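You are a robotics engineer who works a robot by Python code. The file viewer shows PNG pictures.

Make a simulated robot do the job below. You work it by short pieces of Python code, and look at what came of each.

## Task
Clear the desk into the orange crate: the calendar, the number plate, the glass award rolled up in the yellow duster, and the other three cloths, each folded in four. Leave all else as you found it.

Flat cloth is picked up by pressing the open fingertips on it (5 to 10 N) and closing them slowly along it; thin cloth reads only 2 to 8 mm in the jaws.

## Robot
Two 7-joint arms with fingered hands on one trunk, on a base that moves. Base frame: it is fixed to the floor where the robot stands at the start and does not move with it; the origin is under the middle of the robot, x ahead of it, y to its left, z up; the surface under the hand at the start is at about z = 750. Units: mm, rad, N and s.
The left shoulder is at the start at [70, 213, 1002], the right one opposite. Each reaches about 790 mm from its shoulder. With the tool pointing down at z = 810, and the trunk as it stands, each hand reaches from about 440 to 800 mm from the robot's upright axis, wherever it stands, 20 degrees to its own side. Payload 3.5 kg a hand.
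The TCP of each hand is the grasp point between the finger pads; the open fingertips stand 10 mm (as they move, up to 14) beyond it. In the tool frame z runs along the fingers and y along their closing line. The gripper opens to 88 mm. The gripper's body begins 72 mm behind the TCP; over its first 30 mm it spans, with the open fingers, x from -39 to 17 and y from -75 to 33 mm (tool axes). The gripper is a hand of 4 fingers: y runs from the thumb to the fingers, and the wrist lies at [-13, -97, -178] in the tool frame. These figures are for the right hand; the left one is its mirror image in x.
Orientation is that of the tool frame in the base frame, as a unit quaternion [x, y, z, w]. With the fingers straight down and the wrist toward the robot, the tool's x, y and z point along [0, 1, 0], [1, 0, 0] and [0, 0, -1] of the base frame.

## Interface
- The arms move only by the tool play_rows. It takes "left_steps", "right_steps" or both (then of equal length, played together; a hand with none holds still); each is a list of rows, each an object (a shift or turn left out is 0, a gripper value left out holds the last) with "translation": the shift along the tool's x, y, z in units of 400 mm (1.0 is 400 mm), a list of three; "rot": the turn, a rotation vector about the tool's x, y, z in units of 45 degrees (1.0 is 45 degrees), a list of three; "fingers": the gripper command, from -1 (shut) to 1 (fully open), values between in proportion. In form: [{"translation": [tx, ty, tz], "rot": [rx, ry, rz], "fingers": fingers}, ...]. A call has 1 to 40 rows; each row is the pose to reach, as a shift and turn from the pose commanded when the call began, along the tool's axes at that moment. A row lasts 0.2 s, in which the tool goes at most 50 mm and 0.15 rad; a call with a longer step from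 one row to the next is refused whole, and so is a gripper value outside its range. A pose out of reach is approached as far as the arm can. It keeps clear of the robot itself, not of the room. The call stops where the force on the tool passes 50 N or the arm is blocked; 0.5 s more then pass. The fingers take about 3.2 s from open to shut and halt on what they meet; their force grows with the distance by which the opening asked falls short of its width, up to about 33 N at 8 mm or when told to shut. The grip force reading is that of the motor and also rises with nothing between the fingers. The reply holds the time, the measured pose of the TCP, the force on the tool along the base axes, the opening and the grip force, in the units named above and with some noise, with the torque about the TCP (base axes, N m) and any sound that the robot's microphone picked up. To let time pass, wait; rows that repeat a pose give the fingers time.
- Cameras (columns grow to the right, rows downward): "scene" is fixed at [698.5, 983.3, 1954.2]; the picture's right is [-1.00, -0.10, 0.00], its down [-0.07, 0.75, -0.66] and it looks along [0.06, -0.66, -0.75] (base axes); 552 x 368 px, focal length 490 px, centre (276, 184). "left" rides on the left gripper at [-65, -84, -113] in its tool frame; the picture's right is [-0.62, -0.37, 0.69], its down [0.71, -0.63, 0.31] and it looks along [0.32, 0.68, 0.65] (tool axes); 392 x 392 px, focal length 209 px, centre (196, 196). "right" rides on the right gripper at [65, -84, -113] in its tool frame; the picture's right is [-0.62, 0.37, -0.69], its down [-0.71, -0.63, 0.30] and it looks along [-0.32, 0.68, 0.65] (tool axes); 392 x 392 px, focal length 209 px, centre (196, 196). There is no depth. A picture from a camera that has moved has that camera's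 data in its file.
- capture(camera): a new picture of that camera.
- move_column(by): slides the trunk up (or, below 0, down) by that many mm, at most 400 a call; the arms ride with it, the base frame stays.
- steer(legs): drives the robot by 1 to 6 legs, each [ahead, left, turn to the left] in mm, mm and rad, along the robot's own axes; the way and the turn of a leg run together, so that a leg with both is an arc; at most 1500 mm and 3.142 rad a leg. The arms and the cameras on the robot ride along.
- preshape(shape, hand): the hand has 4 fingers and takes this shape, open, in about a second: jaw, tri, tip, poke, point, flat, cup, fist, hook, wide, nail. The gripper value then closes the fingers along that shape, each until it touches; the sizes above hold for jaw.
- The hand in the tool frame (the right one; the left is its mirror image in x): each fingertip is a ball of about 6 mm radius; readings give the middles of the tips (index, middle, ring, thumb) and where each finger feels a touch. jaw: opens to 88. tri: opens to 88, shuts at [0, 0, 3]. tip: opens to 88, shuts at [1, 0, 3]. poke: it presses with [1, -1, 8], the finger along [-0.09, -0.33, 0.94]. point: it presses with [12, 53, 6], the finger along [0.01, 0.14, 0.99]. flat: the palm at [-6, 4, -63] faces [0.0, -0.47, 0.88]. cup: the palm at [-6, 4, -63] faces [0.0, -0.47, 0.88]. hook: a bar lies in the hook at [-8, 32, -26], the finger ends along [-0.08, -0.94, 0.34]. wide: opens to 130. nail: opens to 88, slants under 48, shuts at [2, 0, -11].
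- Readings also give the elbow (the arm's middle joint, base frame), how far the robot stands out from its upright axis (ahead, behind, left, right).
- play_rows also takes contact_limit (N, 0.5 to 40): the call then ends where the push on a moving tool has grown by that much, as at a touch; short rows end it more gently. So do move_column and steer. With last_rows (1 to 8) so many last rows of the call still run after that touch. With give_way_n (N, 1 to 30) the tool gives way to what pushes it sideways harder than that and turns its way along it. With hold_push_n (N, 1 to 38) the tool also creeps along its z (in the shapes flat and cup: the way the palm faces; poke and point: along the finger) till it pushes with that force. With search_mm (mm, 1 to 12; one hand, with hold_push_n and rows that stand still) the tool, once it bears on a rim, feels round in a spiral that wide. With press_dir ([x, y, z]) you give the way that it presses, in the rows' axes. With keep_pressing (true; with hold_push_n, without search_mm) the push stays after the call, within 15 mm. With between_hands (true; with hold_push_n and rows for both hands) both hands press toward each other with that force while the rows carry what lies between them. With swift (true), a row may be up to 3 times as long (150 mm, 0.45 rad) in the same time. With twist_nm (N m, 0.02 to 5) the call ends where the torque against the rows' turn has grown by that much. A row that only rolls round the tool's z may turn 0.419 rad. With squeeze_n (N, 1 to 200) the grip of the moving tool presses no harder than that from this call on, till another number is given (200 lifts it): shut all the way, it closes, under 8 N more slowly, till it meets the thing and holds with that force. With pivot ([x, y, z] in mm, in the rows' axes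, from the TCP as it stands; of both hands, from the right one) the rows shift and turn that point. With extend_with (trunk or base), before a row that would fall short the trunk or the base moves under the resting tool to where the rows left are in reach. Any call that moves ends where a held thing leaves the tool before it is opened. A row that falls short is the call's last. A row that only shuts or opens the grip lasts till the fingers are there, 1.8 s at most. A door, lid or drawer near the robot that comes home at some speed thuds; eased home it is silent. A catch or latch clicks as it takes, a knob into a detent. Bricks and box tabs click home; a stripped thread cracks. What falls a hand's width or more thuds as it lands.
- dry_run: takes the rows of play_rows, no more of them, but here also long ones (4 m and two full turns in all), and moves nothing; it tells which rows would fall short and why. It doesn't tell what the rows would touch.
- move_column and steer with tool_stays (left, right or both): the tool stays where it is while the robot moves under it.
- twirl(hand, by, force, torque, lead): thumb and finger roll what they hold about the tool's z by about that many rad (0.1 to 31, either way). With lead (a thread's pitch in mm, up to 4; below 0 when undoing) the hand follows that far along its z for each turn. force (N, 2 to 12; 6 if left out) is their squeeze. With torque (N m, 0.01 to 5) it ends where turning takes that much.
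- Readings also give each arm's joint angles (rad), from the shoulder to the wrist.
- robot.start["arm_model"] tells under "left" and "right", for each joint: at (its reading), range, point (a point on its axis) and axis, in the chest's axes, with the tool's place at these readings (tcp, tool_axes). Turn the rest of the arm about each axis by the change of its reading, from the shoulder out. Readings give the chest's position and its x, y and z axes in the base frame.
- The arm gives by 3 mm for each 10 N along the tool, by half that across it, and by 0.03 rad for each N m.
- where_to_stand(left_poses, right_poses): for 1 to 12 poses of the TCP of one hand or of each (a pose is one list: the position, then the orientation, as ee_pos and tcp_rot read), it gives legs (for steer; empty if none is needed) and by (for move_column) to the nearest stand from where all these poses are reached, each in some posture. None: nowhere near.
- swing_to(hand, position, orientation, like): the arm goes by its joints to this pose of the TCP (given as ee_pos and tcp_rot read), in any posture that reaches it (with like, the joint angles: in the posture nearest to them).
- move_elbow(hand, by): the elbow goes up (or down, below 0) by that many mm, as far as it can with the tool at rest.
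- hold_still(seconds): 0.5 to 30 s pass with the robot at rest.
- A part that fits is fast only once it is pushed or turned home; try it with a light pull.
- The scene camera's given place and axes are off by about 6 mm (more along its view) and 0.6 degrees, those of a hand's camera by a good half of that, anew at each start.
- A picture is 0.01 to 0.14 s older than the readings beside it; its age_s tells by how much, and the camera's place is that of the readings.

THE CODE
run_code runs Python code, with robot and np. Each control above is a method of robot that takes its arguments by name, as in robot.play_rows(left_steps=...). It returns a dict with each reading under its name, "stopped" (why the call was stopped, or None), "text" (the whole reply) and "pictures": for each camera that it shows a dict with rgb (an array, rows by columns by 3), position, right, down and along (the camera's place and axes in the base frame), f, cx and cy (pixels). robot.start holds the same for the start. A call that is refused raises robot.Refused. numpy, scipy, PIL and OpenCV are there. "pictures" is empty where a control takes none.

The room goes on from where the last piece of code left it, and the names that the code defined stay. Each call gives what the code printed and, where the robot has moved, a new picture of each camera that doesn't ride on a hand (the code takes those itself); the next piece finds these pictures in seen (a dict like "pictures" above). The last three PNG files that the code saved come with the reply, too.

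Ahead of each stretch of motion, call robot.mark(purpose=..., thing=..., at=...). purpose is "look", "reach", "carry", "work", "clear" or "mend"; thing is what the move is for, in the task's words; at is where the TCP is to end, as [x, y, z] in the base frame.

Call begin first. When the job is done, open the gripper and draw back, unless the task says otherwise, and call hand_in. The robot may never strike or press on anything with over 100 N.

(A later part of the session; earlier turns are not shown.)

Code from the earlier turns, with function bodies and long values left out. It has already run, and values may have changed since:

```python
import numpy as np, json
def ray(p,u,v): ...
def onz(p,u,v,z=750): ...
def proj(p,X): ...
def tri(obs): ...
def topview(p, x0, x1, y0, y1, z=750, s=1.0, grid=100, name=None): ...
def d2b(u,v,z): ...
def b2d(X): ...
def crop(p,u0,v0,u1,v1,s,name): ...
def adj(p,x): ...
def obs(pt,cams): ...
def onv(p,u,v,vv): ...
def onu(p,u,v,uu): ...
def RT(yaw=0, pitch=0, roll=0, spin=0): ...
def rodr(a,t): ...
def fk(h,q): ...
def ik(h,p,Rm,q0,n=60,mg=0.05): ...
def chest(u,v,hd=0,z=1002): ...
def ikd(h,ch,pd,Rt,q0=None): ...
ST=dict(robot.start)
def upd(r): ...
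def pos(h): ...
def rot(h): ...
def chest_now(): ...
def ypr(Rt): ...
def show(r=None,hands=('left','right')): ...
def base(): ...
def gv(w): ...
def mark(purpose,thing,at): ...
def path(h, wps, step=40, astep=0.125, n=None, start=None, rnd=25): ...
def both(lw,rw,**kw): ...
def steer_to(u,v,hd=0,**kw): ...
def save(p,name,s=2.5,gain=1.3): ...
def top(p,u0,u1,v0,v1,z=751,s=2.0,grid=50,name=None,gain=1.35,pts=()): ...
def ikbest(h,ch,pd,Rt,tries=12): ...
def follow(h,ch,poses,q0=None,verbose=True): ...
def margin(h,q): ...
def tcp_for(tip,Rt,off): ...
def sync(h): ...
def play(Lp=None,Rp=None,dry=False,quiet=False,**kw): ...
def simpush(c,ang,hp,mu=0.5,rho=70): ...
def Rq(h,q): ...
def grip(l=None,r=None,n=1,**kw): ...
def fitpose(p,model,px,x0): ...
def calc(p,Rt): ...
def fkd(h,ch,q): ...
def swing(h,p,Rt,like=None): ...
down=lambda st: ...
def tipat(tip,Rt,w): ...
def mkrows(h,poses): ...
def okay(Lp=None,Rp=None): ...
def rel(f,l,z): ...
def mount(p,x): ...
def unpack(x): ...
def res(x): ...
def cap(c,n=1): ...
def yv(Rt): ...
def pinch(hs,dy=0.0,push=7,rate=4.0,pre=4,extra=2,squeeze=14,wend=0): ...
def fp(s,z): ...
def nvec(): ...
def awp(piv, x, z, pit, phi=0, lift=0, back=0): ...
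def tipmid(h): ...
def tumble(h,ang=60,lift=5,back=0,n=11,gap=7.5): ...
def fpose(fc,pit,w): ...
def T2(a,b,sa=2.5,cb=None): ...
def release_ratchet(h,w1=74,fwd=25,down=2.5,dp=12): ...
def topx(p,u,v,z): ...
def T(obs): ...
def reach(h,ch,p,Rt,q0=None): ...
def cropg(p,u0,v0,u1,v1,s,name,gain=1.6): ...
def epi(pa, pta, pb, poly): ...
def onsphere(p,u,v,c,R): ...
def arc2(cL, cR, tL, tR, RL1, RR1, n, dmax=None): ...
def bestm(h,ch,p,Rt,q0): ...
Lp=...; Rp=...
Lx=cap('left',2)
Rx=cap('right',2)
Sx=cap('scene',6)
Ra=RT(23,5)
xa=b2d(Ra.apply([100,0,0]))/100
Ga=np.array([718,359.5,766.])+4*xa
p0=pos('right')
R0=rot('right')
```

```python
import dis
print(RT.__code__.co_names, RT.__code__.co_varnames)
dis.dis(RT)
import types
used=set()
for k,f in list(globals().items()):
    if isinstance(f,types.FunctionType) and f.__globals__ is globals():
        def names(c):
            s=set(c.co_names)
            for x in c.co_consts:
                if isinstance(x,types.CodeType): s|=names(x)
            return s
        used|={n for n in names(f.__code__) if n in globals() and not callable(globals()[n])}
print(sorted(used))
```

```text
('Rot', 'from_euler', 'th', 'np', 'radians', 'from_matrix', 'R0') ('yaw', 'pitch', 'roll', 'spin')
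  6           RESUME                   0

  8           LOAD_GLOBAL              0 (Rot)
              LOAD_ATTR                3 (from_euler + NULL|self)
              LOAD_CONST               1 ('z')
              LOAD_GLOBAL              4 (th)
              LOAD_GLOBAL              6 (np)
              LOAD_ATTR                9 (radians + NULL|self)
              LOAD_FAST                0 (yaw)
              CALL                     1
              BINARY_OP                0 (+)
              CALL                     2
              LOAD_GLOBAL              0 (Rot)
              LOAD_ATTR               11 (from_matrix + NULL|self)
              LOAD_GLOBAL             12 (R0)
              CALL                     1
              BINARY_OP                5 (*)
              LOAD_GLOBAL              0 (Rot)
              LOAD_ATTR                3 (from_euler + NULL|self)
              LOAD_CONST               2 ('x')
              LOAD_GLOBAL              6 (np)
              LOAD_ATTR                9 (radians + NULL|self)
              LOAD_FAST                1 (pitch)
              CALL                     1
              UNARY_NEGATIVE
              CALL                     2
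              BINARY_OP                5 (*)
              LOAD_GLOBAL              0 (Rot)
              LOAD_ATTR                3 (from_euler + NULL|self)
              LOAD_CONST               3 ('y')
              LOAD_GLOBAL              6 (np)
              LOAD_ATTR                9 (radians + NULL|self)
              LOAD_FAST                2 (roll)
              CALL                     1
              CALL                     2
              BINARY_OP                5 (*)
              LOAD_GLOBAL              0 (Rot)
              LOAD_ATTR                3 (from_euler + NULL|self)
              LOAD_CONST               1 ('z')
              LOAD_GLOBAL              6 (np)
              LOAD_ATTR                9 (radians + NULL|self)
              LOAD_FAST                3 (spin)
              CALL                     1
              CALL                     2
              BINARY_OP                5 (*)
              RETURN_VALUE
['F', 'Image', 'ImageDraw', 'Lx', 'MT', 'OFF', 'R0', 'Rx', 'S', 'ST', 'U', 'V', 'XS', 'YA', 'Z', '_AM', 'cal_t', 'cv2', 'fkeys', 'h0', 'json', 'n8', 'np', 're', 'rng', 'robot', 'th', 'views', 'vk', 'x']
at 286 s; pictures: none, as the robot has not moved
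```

```python
R0=np.array([[0,1,0],[1,0,0],[0,0,-1.]])
print((RT(0,0,12).inv()*rot('right')).magnitude())
p0=pos('right');Rc=rot('right')
Rp=[(p0,Rc,gv(22))]*2+path('right',[((680,478,805),RT(5,2,8),gv(40),15),(Ga+[-3,8,62],Ra,gv(62),30),(Ga+[0,0,35],Ra,gv(62),15)])
Rp=[(p,R_,g if i<2 or g is None else max(g,gv(22))) for i,(p,R_,g) in enumerate(Rp)]
ok=okay(None,Rp);print(len(Rp),ok)
if ok:
    r=play(None,Rp)
    Lx=cap('left',2);Rx=cap('right',2);Sx=cap('scene',3);save(Lx,'l.png')
    ft=[b2d(np.array(ST['right_ee_pos'])+rot('right').apply(q)) for q in ST['right_fingertips']];print(np.round(ft))
    top(Rx,620,800,260,500,z=784,s=4,grid=20,name='r.png',pts=[(p[0],p[1]) for p in ft]);top(Sx,400,800,280,820,z=751,s=2,name='s.png')
```

```text
0.005492023365217841
dry 12 every row is in reach
right fingertips at the last pose, as now bent (base frame): [[806.0, 59.0, 797.0], [798.0, 45.0, 798.0], [799.0, 31.0, 801.0], [799.0, 53.0, 798.0]]
12 True
stopped: None | t 290.2 | ["right joints allow a turn about the tool's z of: [1.222, -0.349]"]
right pos [715.7 362.4 800.5] ypr [22.6  4.9 -0.1] F [0.6 0.6 0.1] w 62.9 g 0.1 q [1.93, 0.34, 0.44, 0.9, 0.08, -0.46, -0.78] elb [ 336.3  298.2 1074.9]
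[[747. 381. 799.]
 [753. 369. 799.]
 [759. 356. 803.]
 [681. 348. 795.]]
at 290 s; pictures: scene, l.png, r.png, s.png
```

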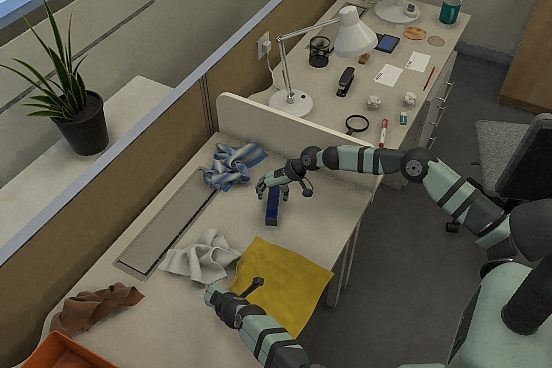

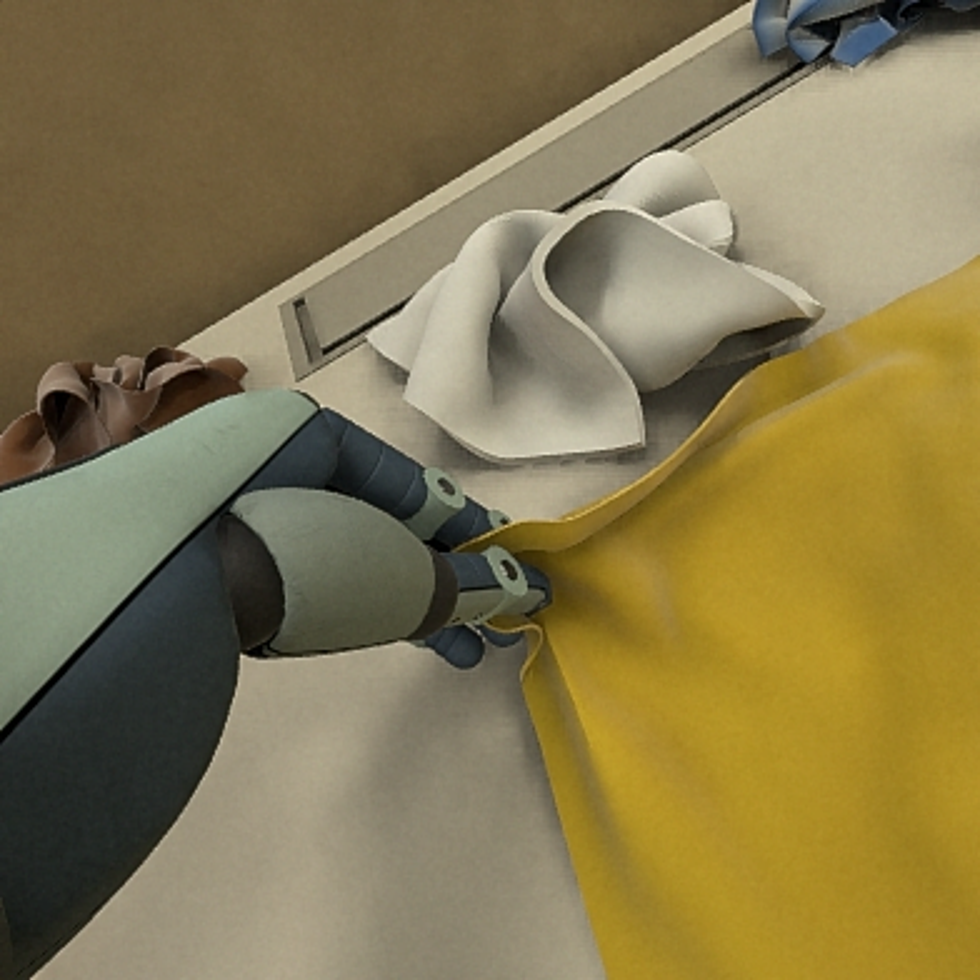

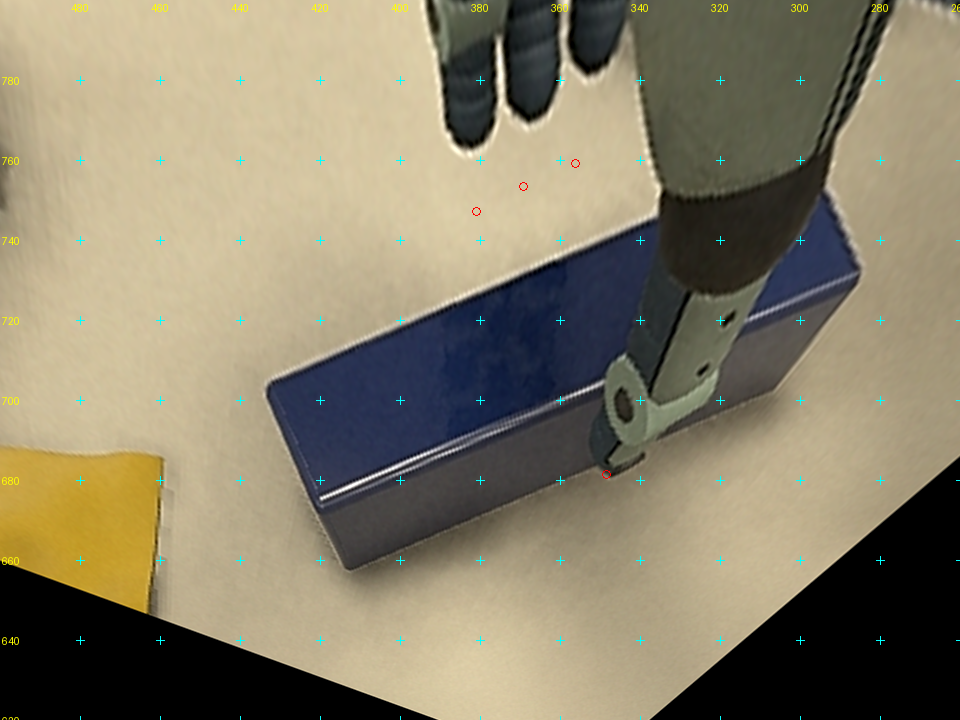

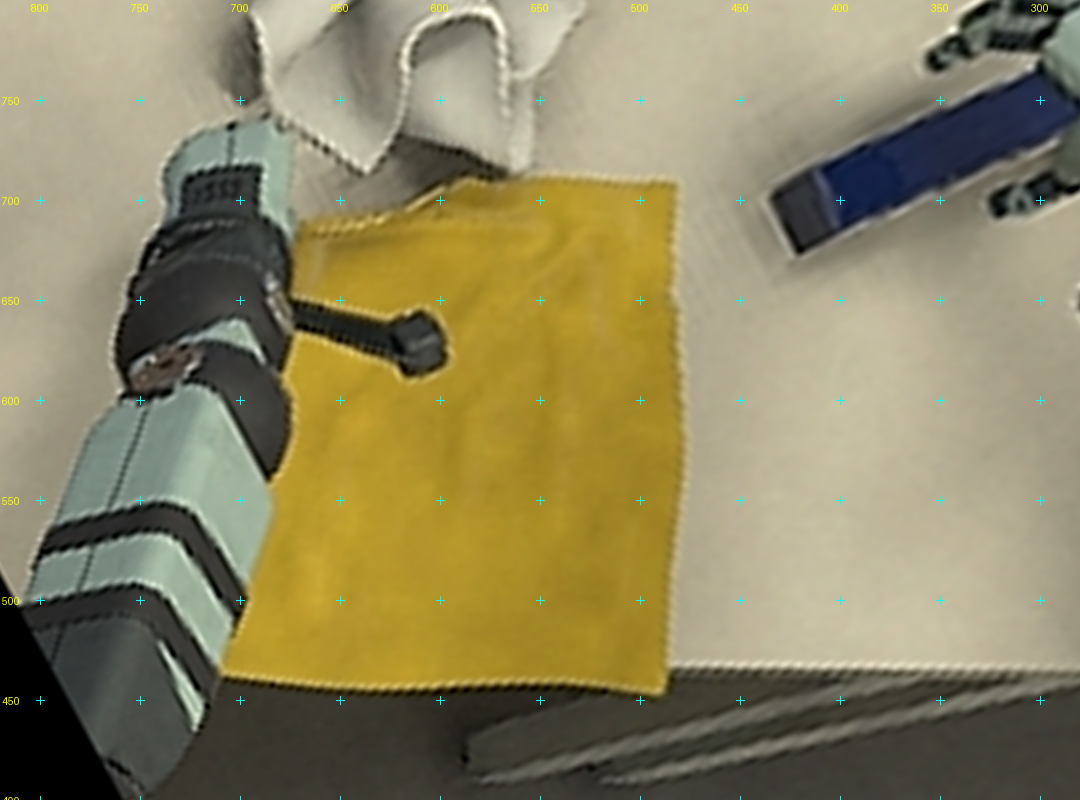

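```python
r=play(None,path('right',[(Ga,Ra,gv(56))],step=14))
r=grip(r=-1,n=1,squeeze_n=25)
mark('carry','glass award',(594,614,769))
Rb=RT(0,5)
Rp=path('right',[(Ga+[0,0,42],Ra,None,14),((600,600,808),Rb,None,30),((594,614,776),Rb,None,14)])
ok=okay(None,Rp);print(len(Rp),ok)
if ok:
    r=play(None,Rp)
    Lx=cap('left',2);Rx=cap('right',2);Sx=cap('scene',3);save(Lx,'l.png');save(Rx,'r.png');top(Sx,400,800,380,820,z=751,s=2,name='s.png')
```

```text
stopped: None | t 291.4 | ["right joints allow a turn about the tool's z of: [1.222, -0.349]"]
right pos [715.9 363.7 766.1] ypr [23.1  5.4  0.1] F [ 0.8  0.8 -0.1] w 56.3 g 0.1 q [1.85, 0.34, 0.44, 0.87, 0.04, -0.42, -0.79] elb [ 341.6  298.4 1053. ]
stopped: None | t 293.3 | ["right joints allow a turn about the tool's z of: [1.222, -0.349]"]
right pos [716.8 363.  766.2] ypr [23.1  5.3  0.1] F [1.9 1.1 0.1] w 26.7 g 25.2 q [1.85, 0.34, 0.44, 0.86, 0.04, -0.42, -0.79] elb [ 341.6  298.4 1053. ]
[[5.1, 18.8, 2.7], [-9.3, 18.3, 3.1], [-24.5, 18.6, -0.7], [0.8, -22.7, 2.3]] [[5.1, 16.7, 3.0], [-8.9, 16.7, 3.0], [-23.6, 15.0, 1.0], [1.4, -20.1, 3.4]] [-0.03, 0.16, -0.02]
dry 16 every row is in reach
right fingertips at the last pose, as now bent (base frame): [[805.0, 331.0, 774.0], [800.0, 318.0, 774.0], [793.0, 304.0, 777.0], [765.0, 343.0, 771.0]]
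16 True
stopped: None | t 297.6 | ["right joints allow a turn about the tool's z of: [0.524, -2.094]"]
right pos [592.8 614.4 775.6] ypr [ 0.4  4.8 -0.2] F [ 0.4  0.7 -4.6] w 24.2 g 24.6 q [2.08, -0.14, 0.76, 1.44, 0.77, 0.13, 0.04] elb [ 325.5  445.7 1124. ]
at 298 s; pictures: scene, l.png, r.png, s.png
```

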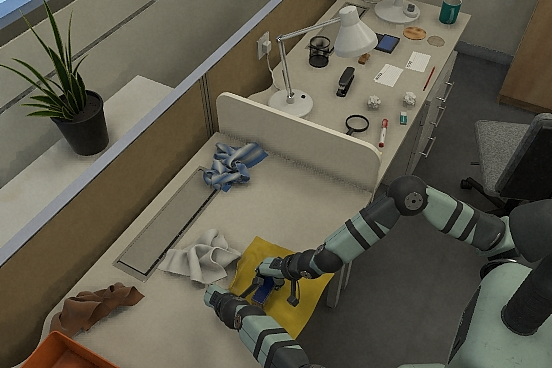

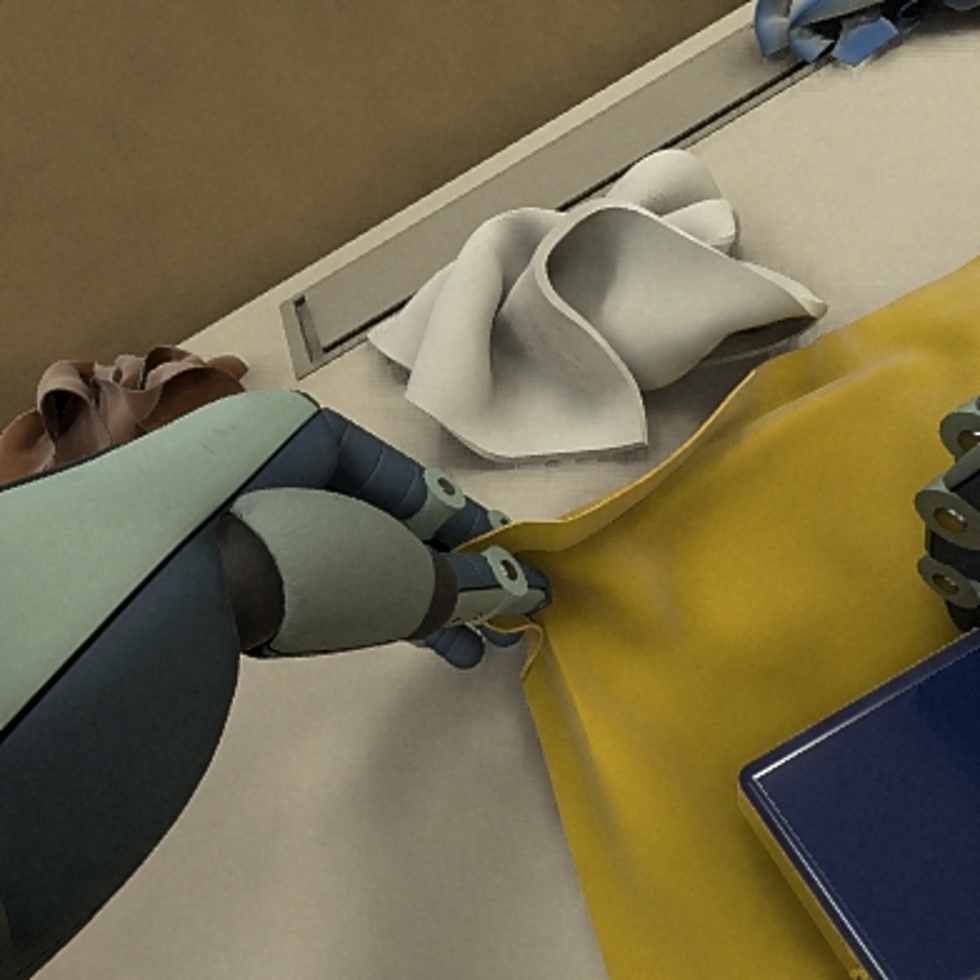

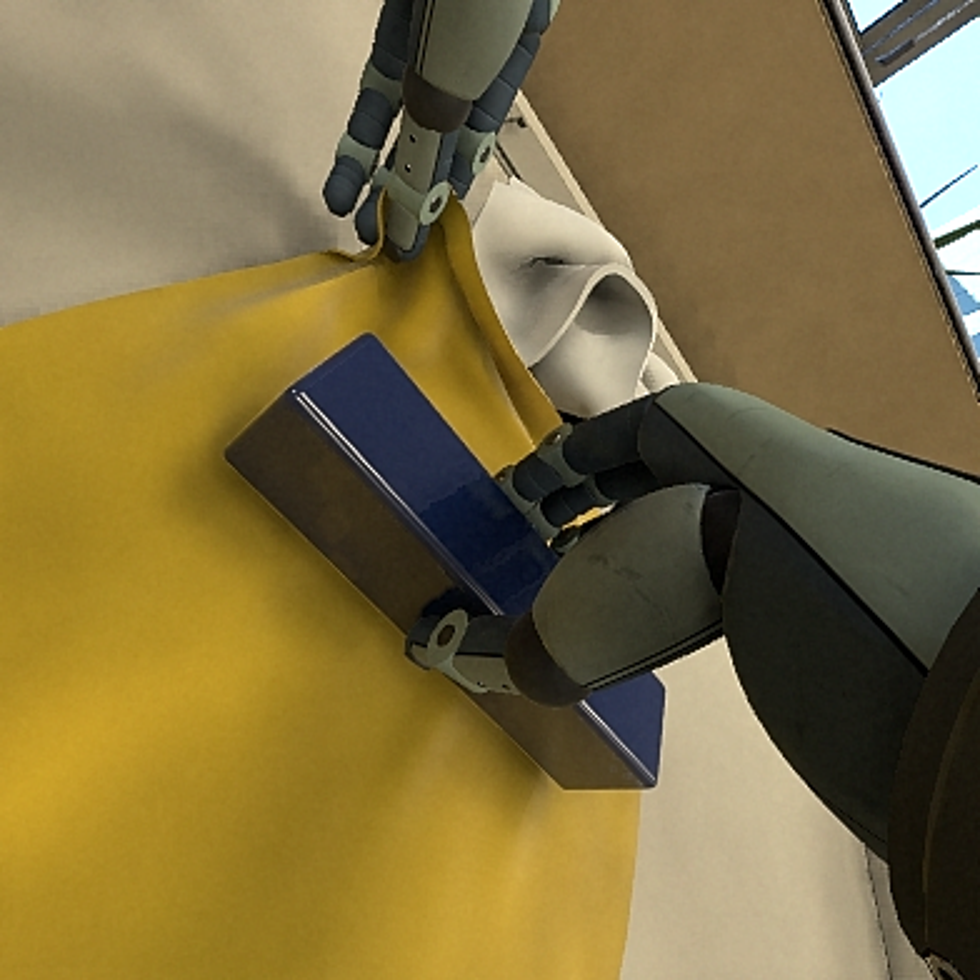

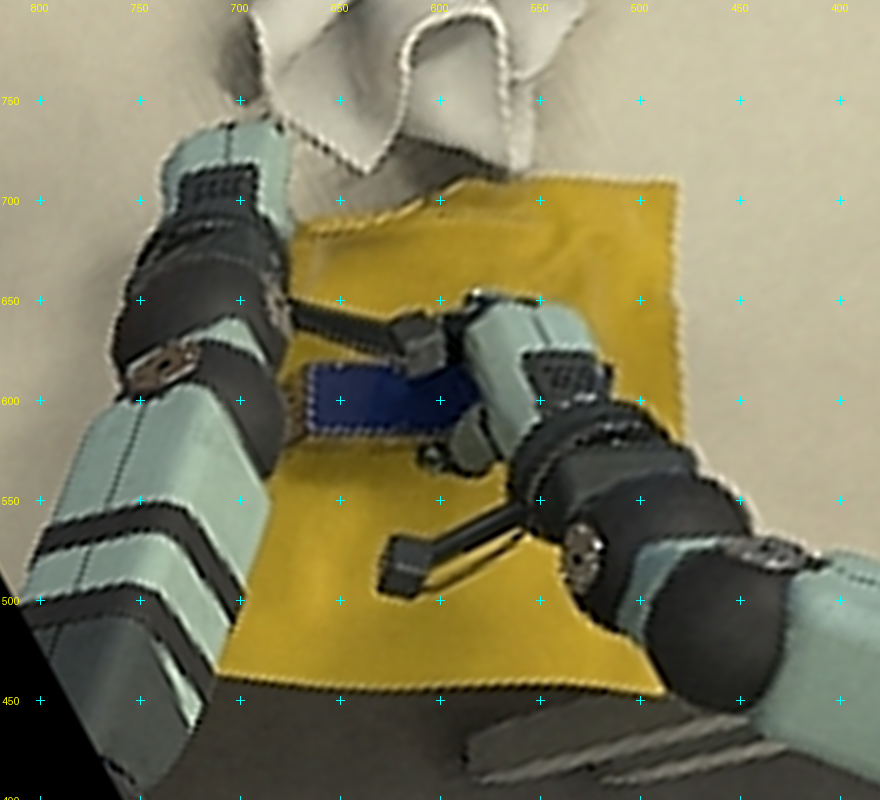

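```python
r=play(None,path('right',[((594,614,764),Rb,None)],n=6),contact_limit=5)
pl=pos('left');pr=pos('right')
mark('work','yellow duster',pr+[-25,0,0])
Lp,Rp=both([(pl+[-25,0,0],None,None,7)],[(pr+[-25,0,0],None,None,7)])
r=play(Lp,Rp);show(r)
Sx=cap('scene',3);top(Sx,400,800,380,820,z=751,s=2,name='s.png');Rx=cap('right',2);save(Rx,'r.png')
```

```text
stopped: stopped in row 6 (right hand): the force on the tool changed by as much as was asked; the commanded pose now lies on the row's line, as far along as the tool got | t 299.3 | ["right joints allow a turn about the tool's z of: [0.524, -1.92]", "stopped in row 6 (right hand): the force on the tool changed by as much as was asked; the commanded pose now lies on the row's line, as far along as the tool got"]
right pos [593.7 614.  768.5] ypr [-0.2  5.1  0.1] F [ 1.1  0.6 -2.4] w 23.5 g 25.4 q [2.06, -0.14, 0.75, 1.43, 0.77, 0.14, 0.05] elb [ 328.5  446.8 1119. ]
stopped: None | t 301.5 | ["left joints allow a turn about the tool's z of: [1.222, -1.222]", "right joints allow a turn about the tool's z of: [0.524, -2.269]"]
left pos [648.1 711.3 778.2] ypr [  0.1  -0.1 -25. ] F [-0.2 -0.5 -0.2] w 0.0 g 14.2 q [1.94, 0.46, 0.8, 1.38, 0.34, -0.05, -0.34] elb [ 325.8  923.9 1079. ]
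right pos [568.7 614.1 768.4] ypr [-0.2  5.2  0.2] F [ 1.2  0.5 -1.7] w 23.5 g 25.3 q [2.1, -0.13, 0.78, 1.55, 0.8, 0.19, 0.12] elb [ 324.2  444.1 1130. ]
stopped: None | t 301.5 | ["left joints allow a turn about the tool's z of: [1.222, -1.222]", "right joints allow a turn about the tool's z of: [0.524, -2.269]"]
left pos [648.1 711.3 778.2] ypr [  0.1  -0.1 -25. ] F [-0.2 -0.5 -0.2] w 0.0 g 14.2 q [1.94, 0.46, 0.8, 1.38, 0.34, -0.05, -0.34] elb [ 325.8  923.9 1079. ]
right pos [568.7 614.1 768.4] ypr [-0.2  5.2  0.2] F [ 1.2  0.5 -1.7] w 23.5 g 25.3 q [2.1, -0.13, 0.78, 1.55, 0.8, 0.19, 0.12] elb [ 324.2  444.1 1130. ]
at 301 s; pictures: scene, s.png, r.png
```

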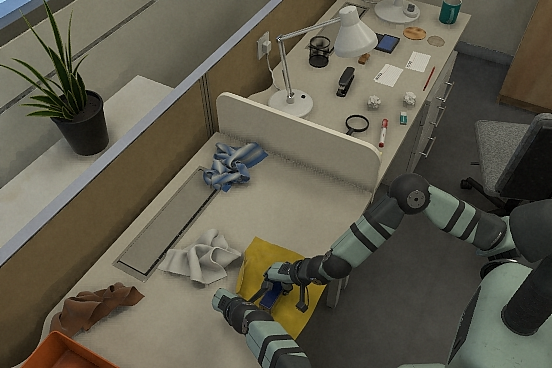

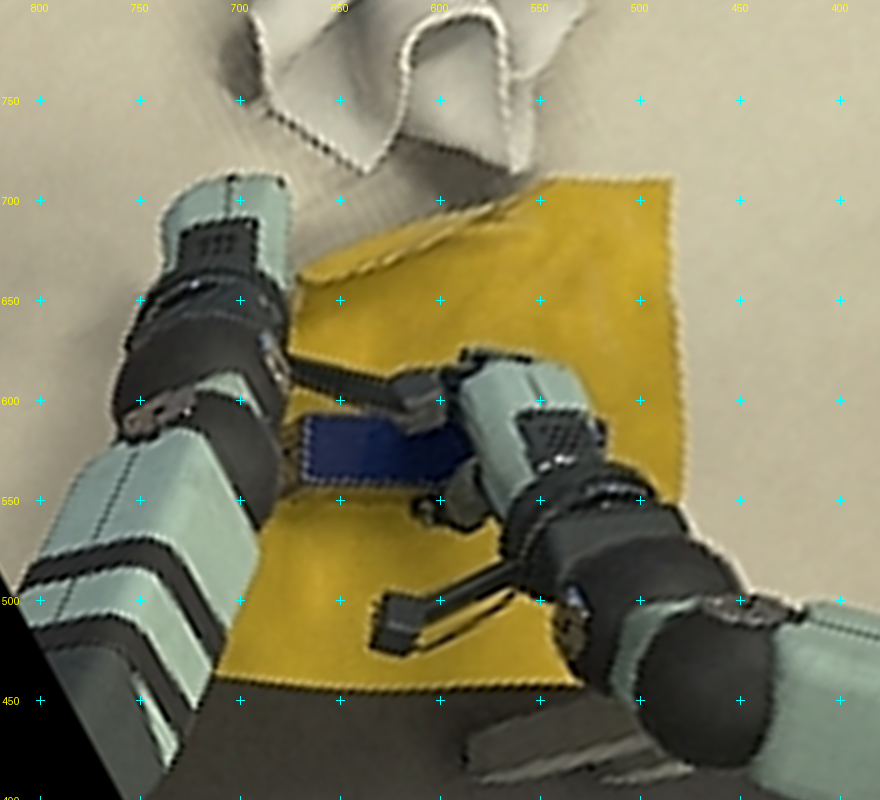

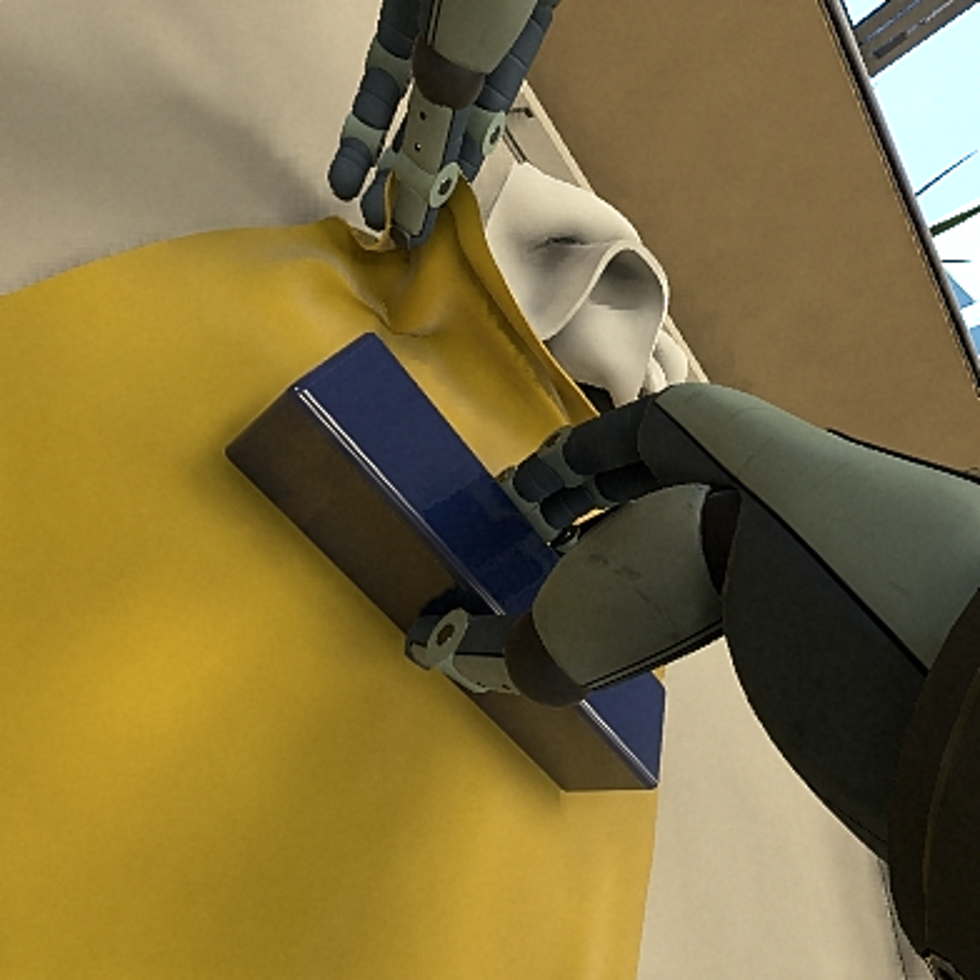

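```python
mark('mend','glass award',(594,614,768))
r=play(None,path('right',[((594,614,767.5),Rb,None)],step=10))
r=grip(r=gv(44),n=1)
mark('work','yellow duster',(569,614,760))
r=play(None,path('right',[((594,614,763),RT(0,0),None)],n=2))
Rc=rot('right');dv=Rc.inv().apply(d2b(-26,0,0))
rows=[{'translation':[0,0,0]}]*5+[{'translation':list(dv*(i+1)/7/400)} for i in range(7)]
r=upd(robot.play_rows(right_steps=rows,hold_push_n=7));show(r)
Sx=cap('scene',3);top(Sx,400,800,380,820,z=751,s=2,name='s.png');Rx=cap('right',2);save(Rx,'r.png')
```

```text
stopped: None | t 302.9 | ["right joints allow a turn about the tool's z of: [0.524, -1.92]"]
right pos [593.8 614.  768.6] ypr [-0.2  5.1  0.1] F [ 0.6  0.9 -3.3] w 23.5 g 24.9 q [2.07, -0.14, 0.75, 1.43, 0.77, 0.14, 0.05] elb [ 328.2  447.7 1120. ]
stopped: None | t 304.4 | ["right joints allow a turn about the tool's z of: [0.524, -1.92]"]
right pos [594.  614.5 768.9] ypr [-0.2  5.2 -0. ] F [ 0.5  0.8 -0.2] w 45.1 g 0.1 q [2.07, -0.14, 0.75, 1.43, 0.77, 0.14, 0.05] elb [ 327.9  447.8 1118.8]
[[5.0, 28.0, 2.7], [-8.9, 28.3, 2.8], [-22.9, 28.9, 0.1], [0.1, -30.5, 2.1]] None [-0.06, 0.07, -0.05]
stopped: None | t 305.2 | ["right joints allow a turn about the tool's z of: [0.524, -1.745]"]
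right pos [593.2 614.  762.7] ypr [ 0.3 -0.4 -0.2] F [0.6 0.7 0. ] w 44.9 g 0.0 q [2.04, -0.15, 0.75, 1.34, 0.76, 0.0, -0.01] elb [ 330.2  447.5 1113. ]
stopped: None | t 308.1 | ["right joints allow a turn about the tool's z of: [0.524, -2.094]"]
left pos [647.8 711.4 778.5] ypr [  0.    0.1 -25. ] F [-0.3 -0.3 -0.1] w 0.0 g 14.0 q [1.94, 0.46, 0.8, 1.38, 0.34, -0.05, -0.34] elb [ 326.8  924.1 1078.9]
right pos [569.8 613.7 758.8] ypr [ 0.2 -0.1 -0.1] F [3.5 0.4 6.4] w 43.5 g 0.1 q [2.07, -0.13, 0.77, 1.47, 0.78, 0.07, 0.06] elb [ 327.5  444.2 1121.1]
at 308 s; pictures: scene, s.png, r.png
```

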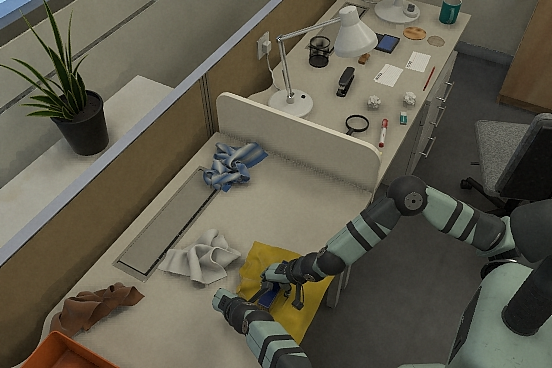

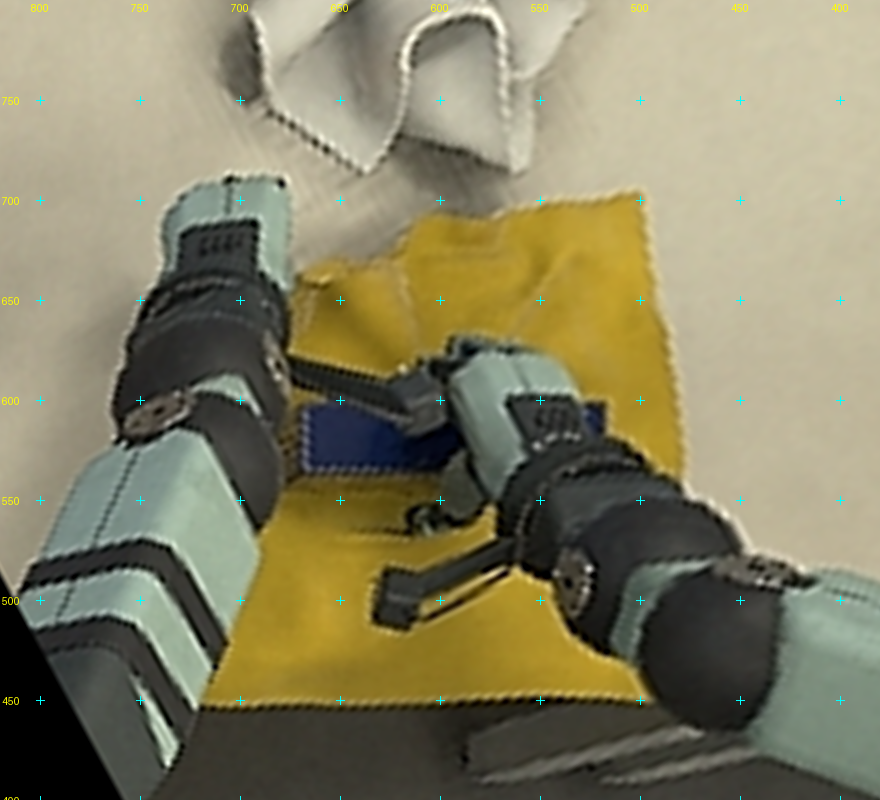

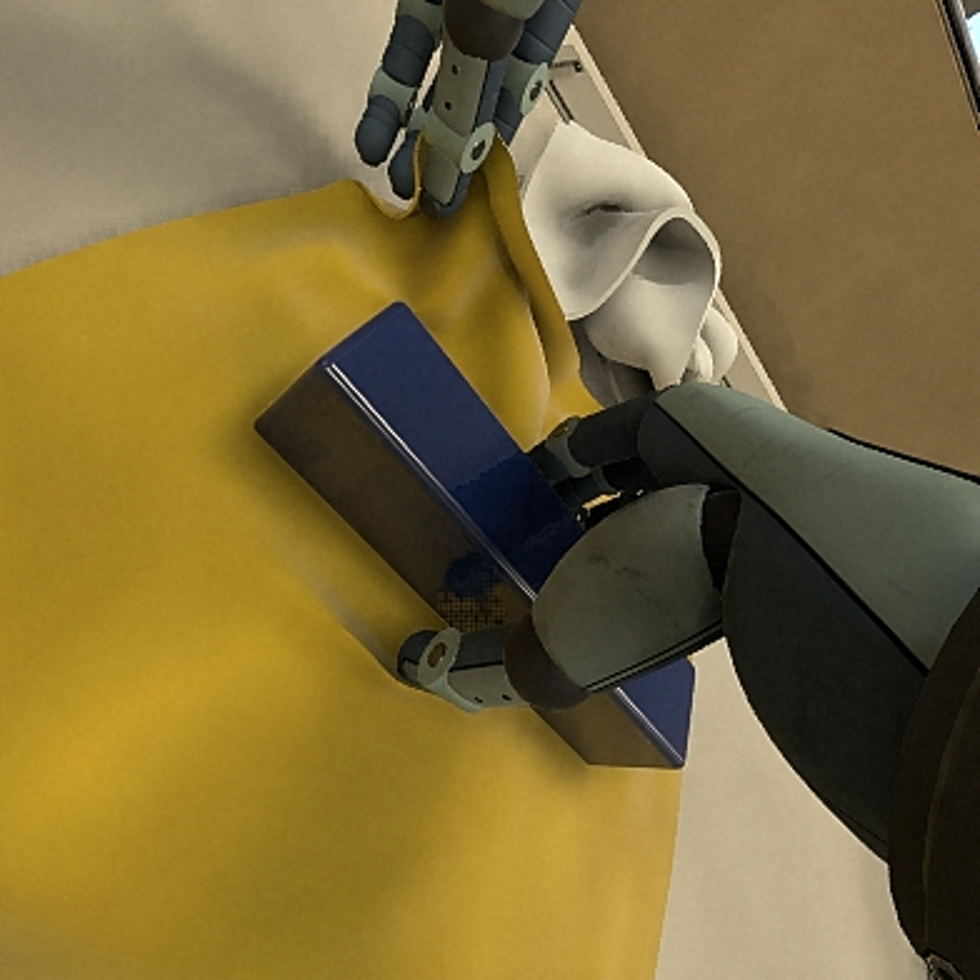

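```python
mark('reach','yellow duster',(672,523,762))
Rp=path('right',[((574,614,805),RT(0),gv(50),16),((650,545,805),RT(40),gv(50),30),((671,523,778),RT(52),gv(50),16)])
ok=okay(None,Rp);print(len(Rp),ok)
if ok:
    r=play(None,Rp)
    Lx=cap('left',2);Rx=cap('right',2);Sx=cap('scene',3);save(Lx,'l.png')
    ft=[b2d(np.array(ST['right_ee_pos'])+rot('right').apply(q)) for q in ST['right_fingertips']];print(np.round(ft))
    top(Rx,540,760,440,680,z=751,s=4,grid=20,name='r.png',pts=[(p[0],p[1]) for p in ft]);top(Sx,400,800,380,820,z=786,s=2,name='s.png')
```

```text
right cmd off [-1.9 -0.1 -4. ]
dry 13 every row is in reach
right fingertips at the last pose, as now bent (base frame): [[843.0, 237.0, 775.0], [851.0, 225.0, 775.0], [859.0, 213.0, 778.0], [798.0, 206.0, 775.0]]
13 True
right cmd off [-1.9 -0.1 -4. ]
stopped: None | t 311.0 | ["right joints allow a turn about the tool's z of: [1.571, -0.175]"]
right pos [671.1 522.5 777.7] ypr [52.2 -0.1  0.1] F [0.4 0.6 0. ] w 51.2 g 0.0 q [1.87, 0.13, 0.54, 0.87, 0.03, -0.64, -1.0] elb [ 352.5  362.4 1064. ]
[[686. 550. 775.]
 [697. 541. 775.]
 [709. 533. 778.]
 [650. 498. 775.]]
at 311 s; pictures: scene, l.png, r.png, s.png
```

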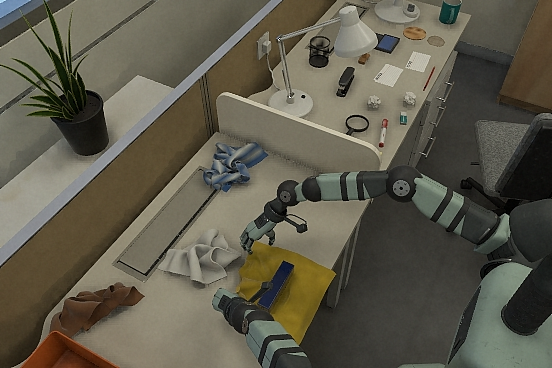

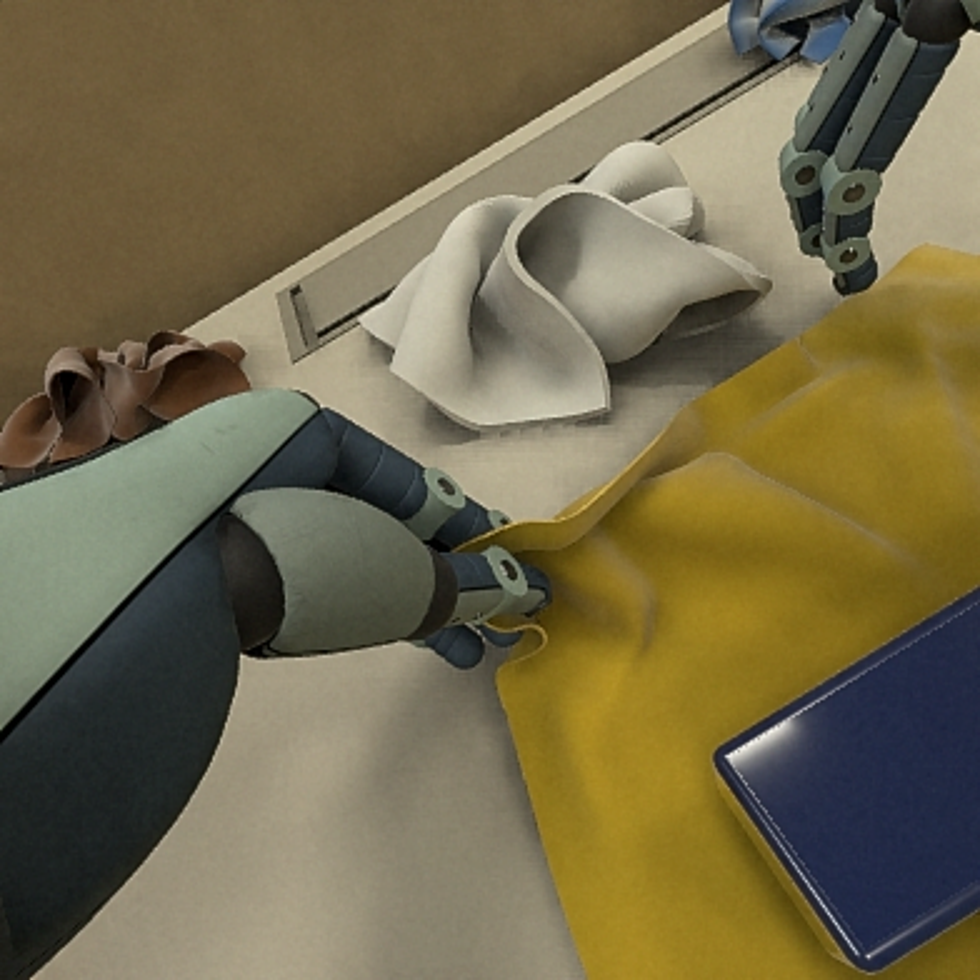

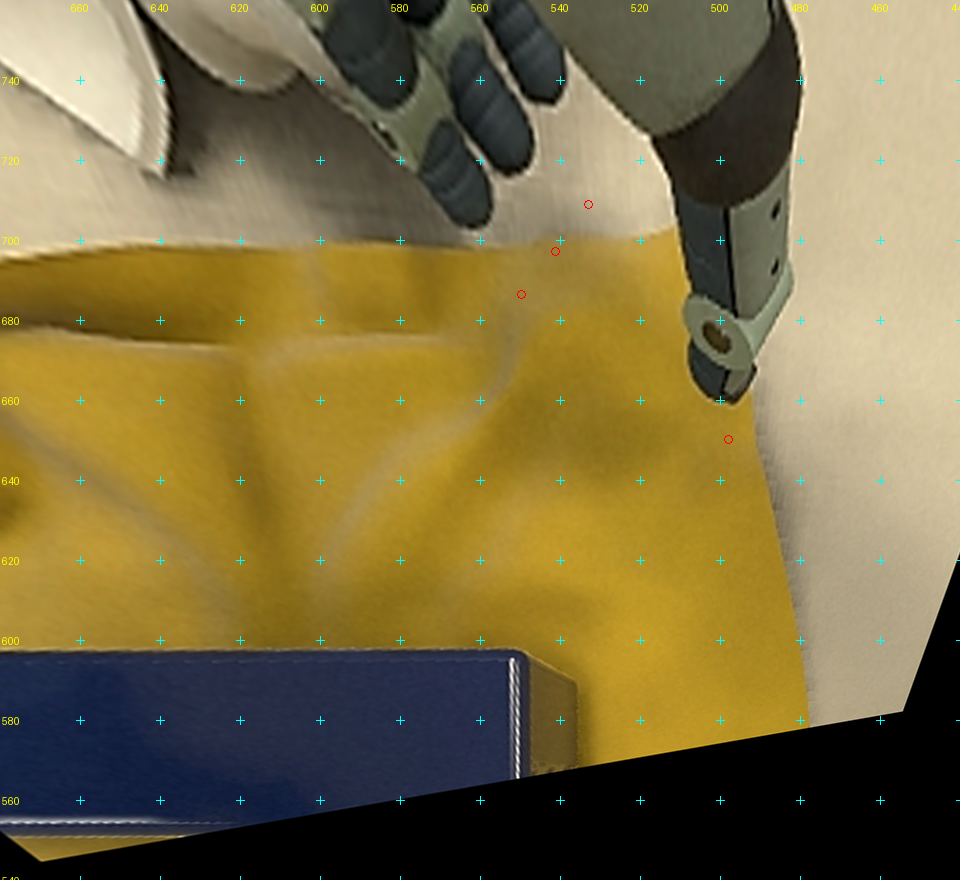

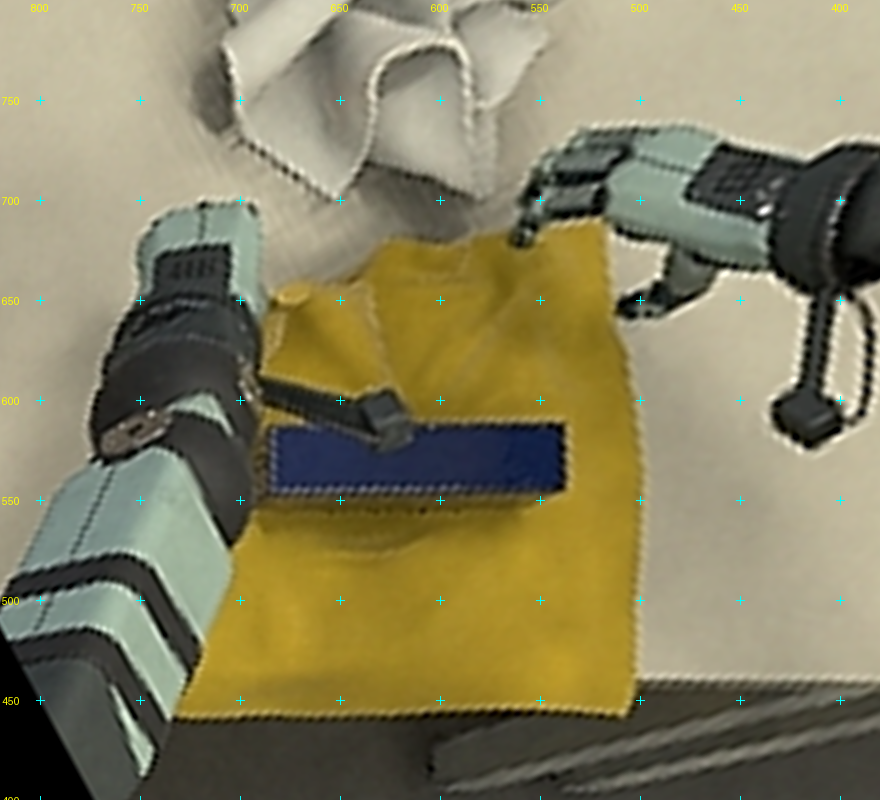

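```python
r=play(None,path('right',[((672,523,763),RT(52),gv(50))],step=10))
r=pinch(['right'],push=7,squeeze=14,pre=3,extra=1,rate=4.5)
Lx=cap('left',2);Rx=cap('right',2);save(Lx,'l.png');save(Rx,'r.png')
```

```text
stopped: None | t 312.1 | ["right joints allow a turn about the tool's z of: [1.571, -0.175]"]
right pos [672.5 523.  763.4] ypr [52. -0.  0.] F [0.8 0.5 0.1] w 51.2 g 0.1 q [1.84, 0.12, 0.53, 0.85, 0.02, -0.63, -1.0] elb [ 354.7  364.6 1053. ]
stopped: None | t 317.0 | ["right joints allow a turn about the tool's z of: [1.571, -0.175]"]
right pos [674.1 524.1 757.4] ypr [51.9  0.5 -0.2] F [1.8 0.2 7.5] w 11.3 g 13.9 q [1.81, 0.12, 0.53, 0.83, 0.01, -0.62, -1.0] elb [ 355.3  365.8 1047.2]
[[4.2, 10.2, 2.0], [-8.9, 9.5, 2.1], [-22.2, 8.2, -0.2], [0.8, -2.1, -1.0]] None
at 317 s; pictures: scene, l.png, r.png
```

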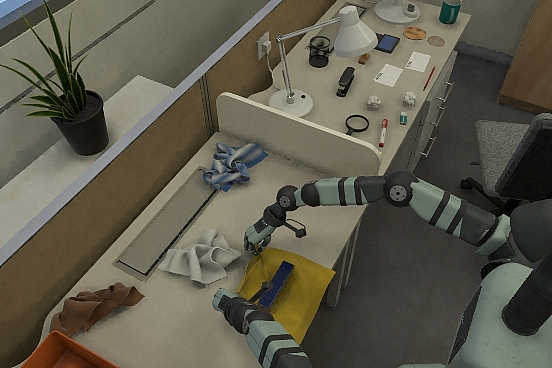

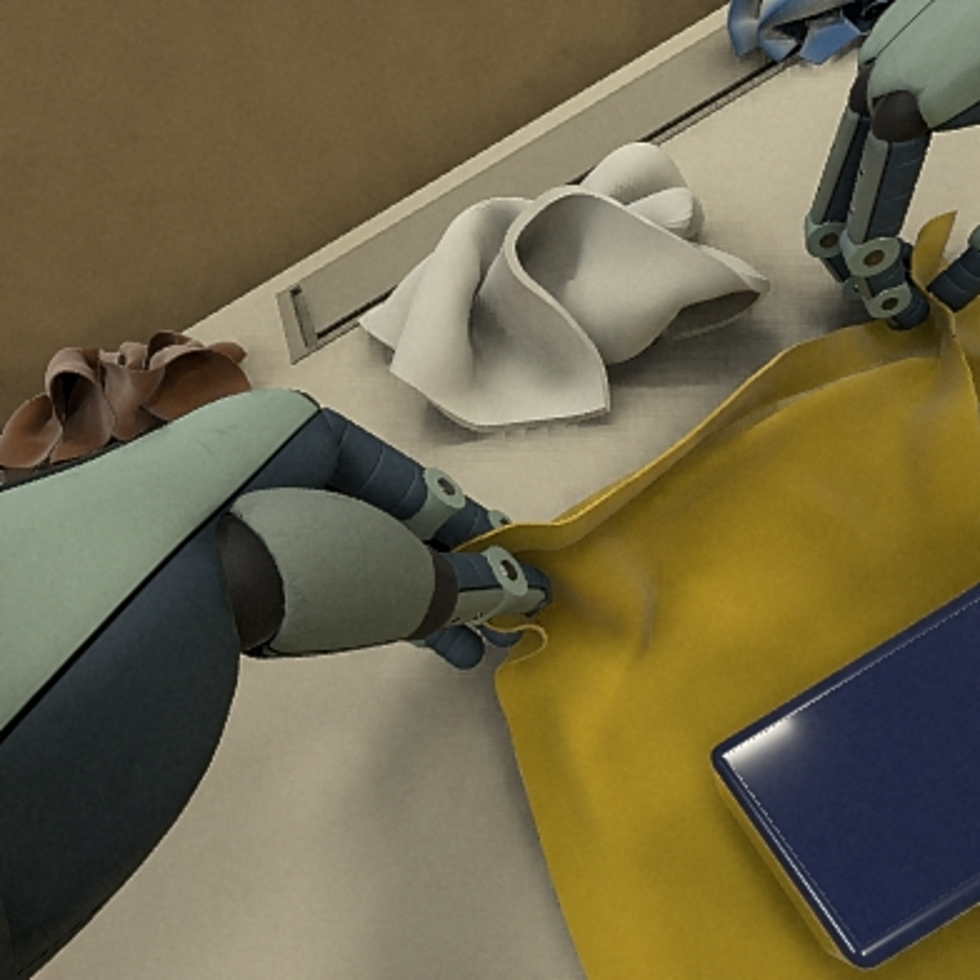

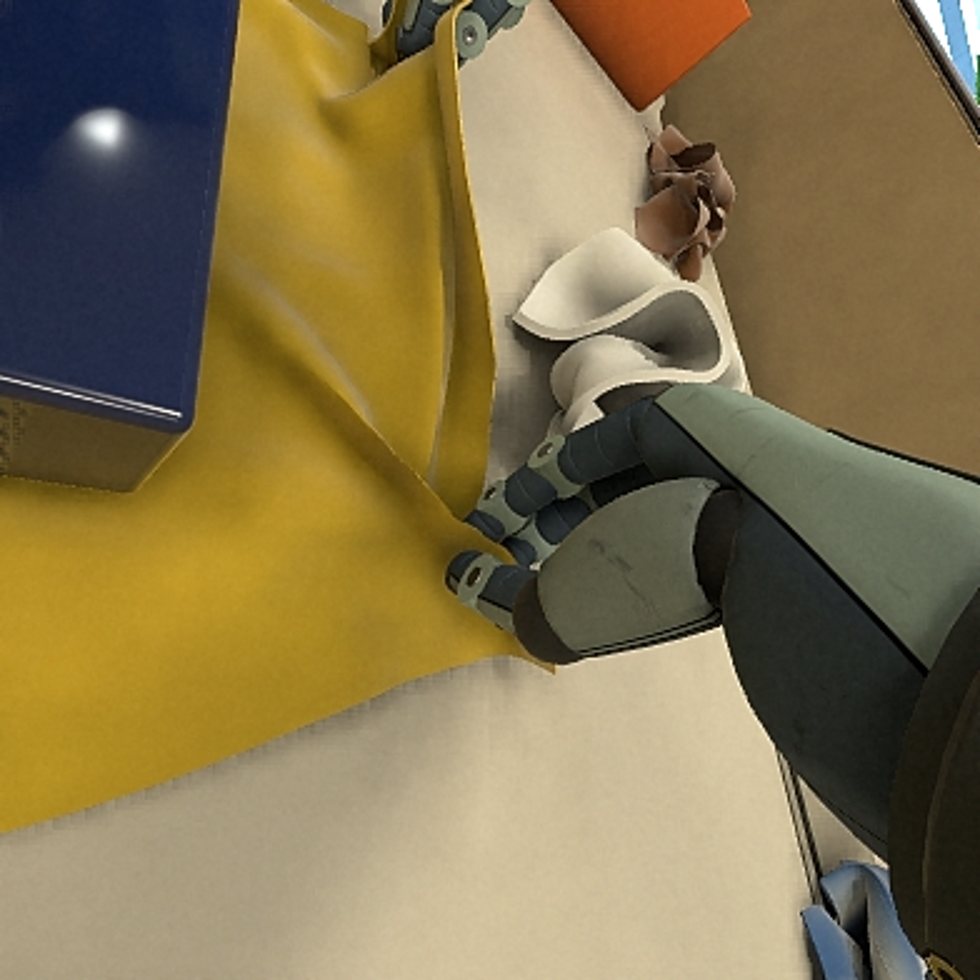

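```python
def Rv(a): return RT(0,a)*RT(0).inv()
RL=RT(0,0,-25);RR=RT(52)
mark('work','yellow duster',(548,520,797))
Lp,Rp=both([((642,712,800),Rv(8)*RL,None,12),((608,712,822),Rv(20)*RL,None,12),((570,712,814),Rv(32)*RL,None,12),((550,712,799),Rv(40)*RL,None,12)],
           [((660,522,795),Rv(8)*RR,None,12),((612,521,822),Rv(20)*RR,None,12),((570,521,814),Rv(32)*RR,None,12),((550,521,799),Rv(40)*RR,None,12)],rnd=10)
ok=okay(Lp,Rp);print(len(Lp),ok)
if ok:
    r=play(Lp,Rp)
    Lx=cap('left',2);Rx=cap('right',2);Sx=cap('scene',3);save(Lx,'l.png');save(Rx,'r.png');cropg(Sx,215,210,355,368,6,'s.png',1.3)
```

```text
right cmd off [-2.2 -0.8 -5.5]
dry 16 every row is in reach
left fingertips at the last pose, as now bent (base frame): [[788.0, 431.0, 801.0], [788.0, 447.0, 791.0], [797.0, 458.0, 789.0], [785.0, 437.0, 797.0]]
right fingertips at the last pose, as now bent (base frame): [[718.0, 274.0, 800.0], [722.0, 263.0, 807.0], [724.0, 251.0, 815.0], [708.0, 265.0, 800.0]]
16 True
right cmd off [-2.2 -0.8 -5.5]
stopped: None | t 320.7 | ["left joints allow a turn about the tool's z of: [3.316, -0.349]", "right joints allow a turn about the tool's z of: [1.745, -2.094]"]
left pos [550.3 711.9 799. ] ypr [ -0.1  40.1 -24.9] F [-0.3 -0.4 -0.3] w 0.0 g 13.5 q [1.79, 0.75, 0.56, 2.08, -0.84, 0.81, -1.4] elb [ 289.6 1001.9 1025. ]
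right pos [550.5 521.1 800.9] ypr [ 58.9  22.7 -33.2] F [0.9 1.  0.2] w 7.1 g 14.4 q [2.18, 0.41, 0.38, 2.07, -0.36, 0.69, -1.59] elb [ 304.3  279.  1136. ]
at 321 s; pictures: scene, l.png, r.png, s.png
```

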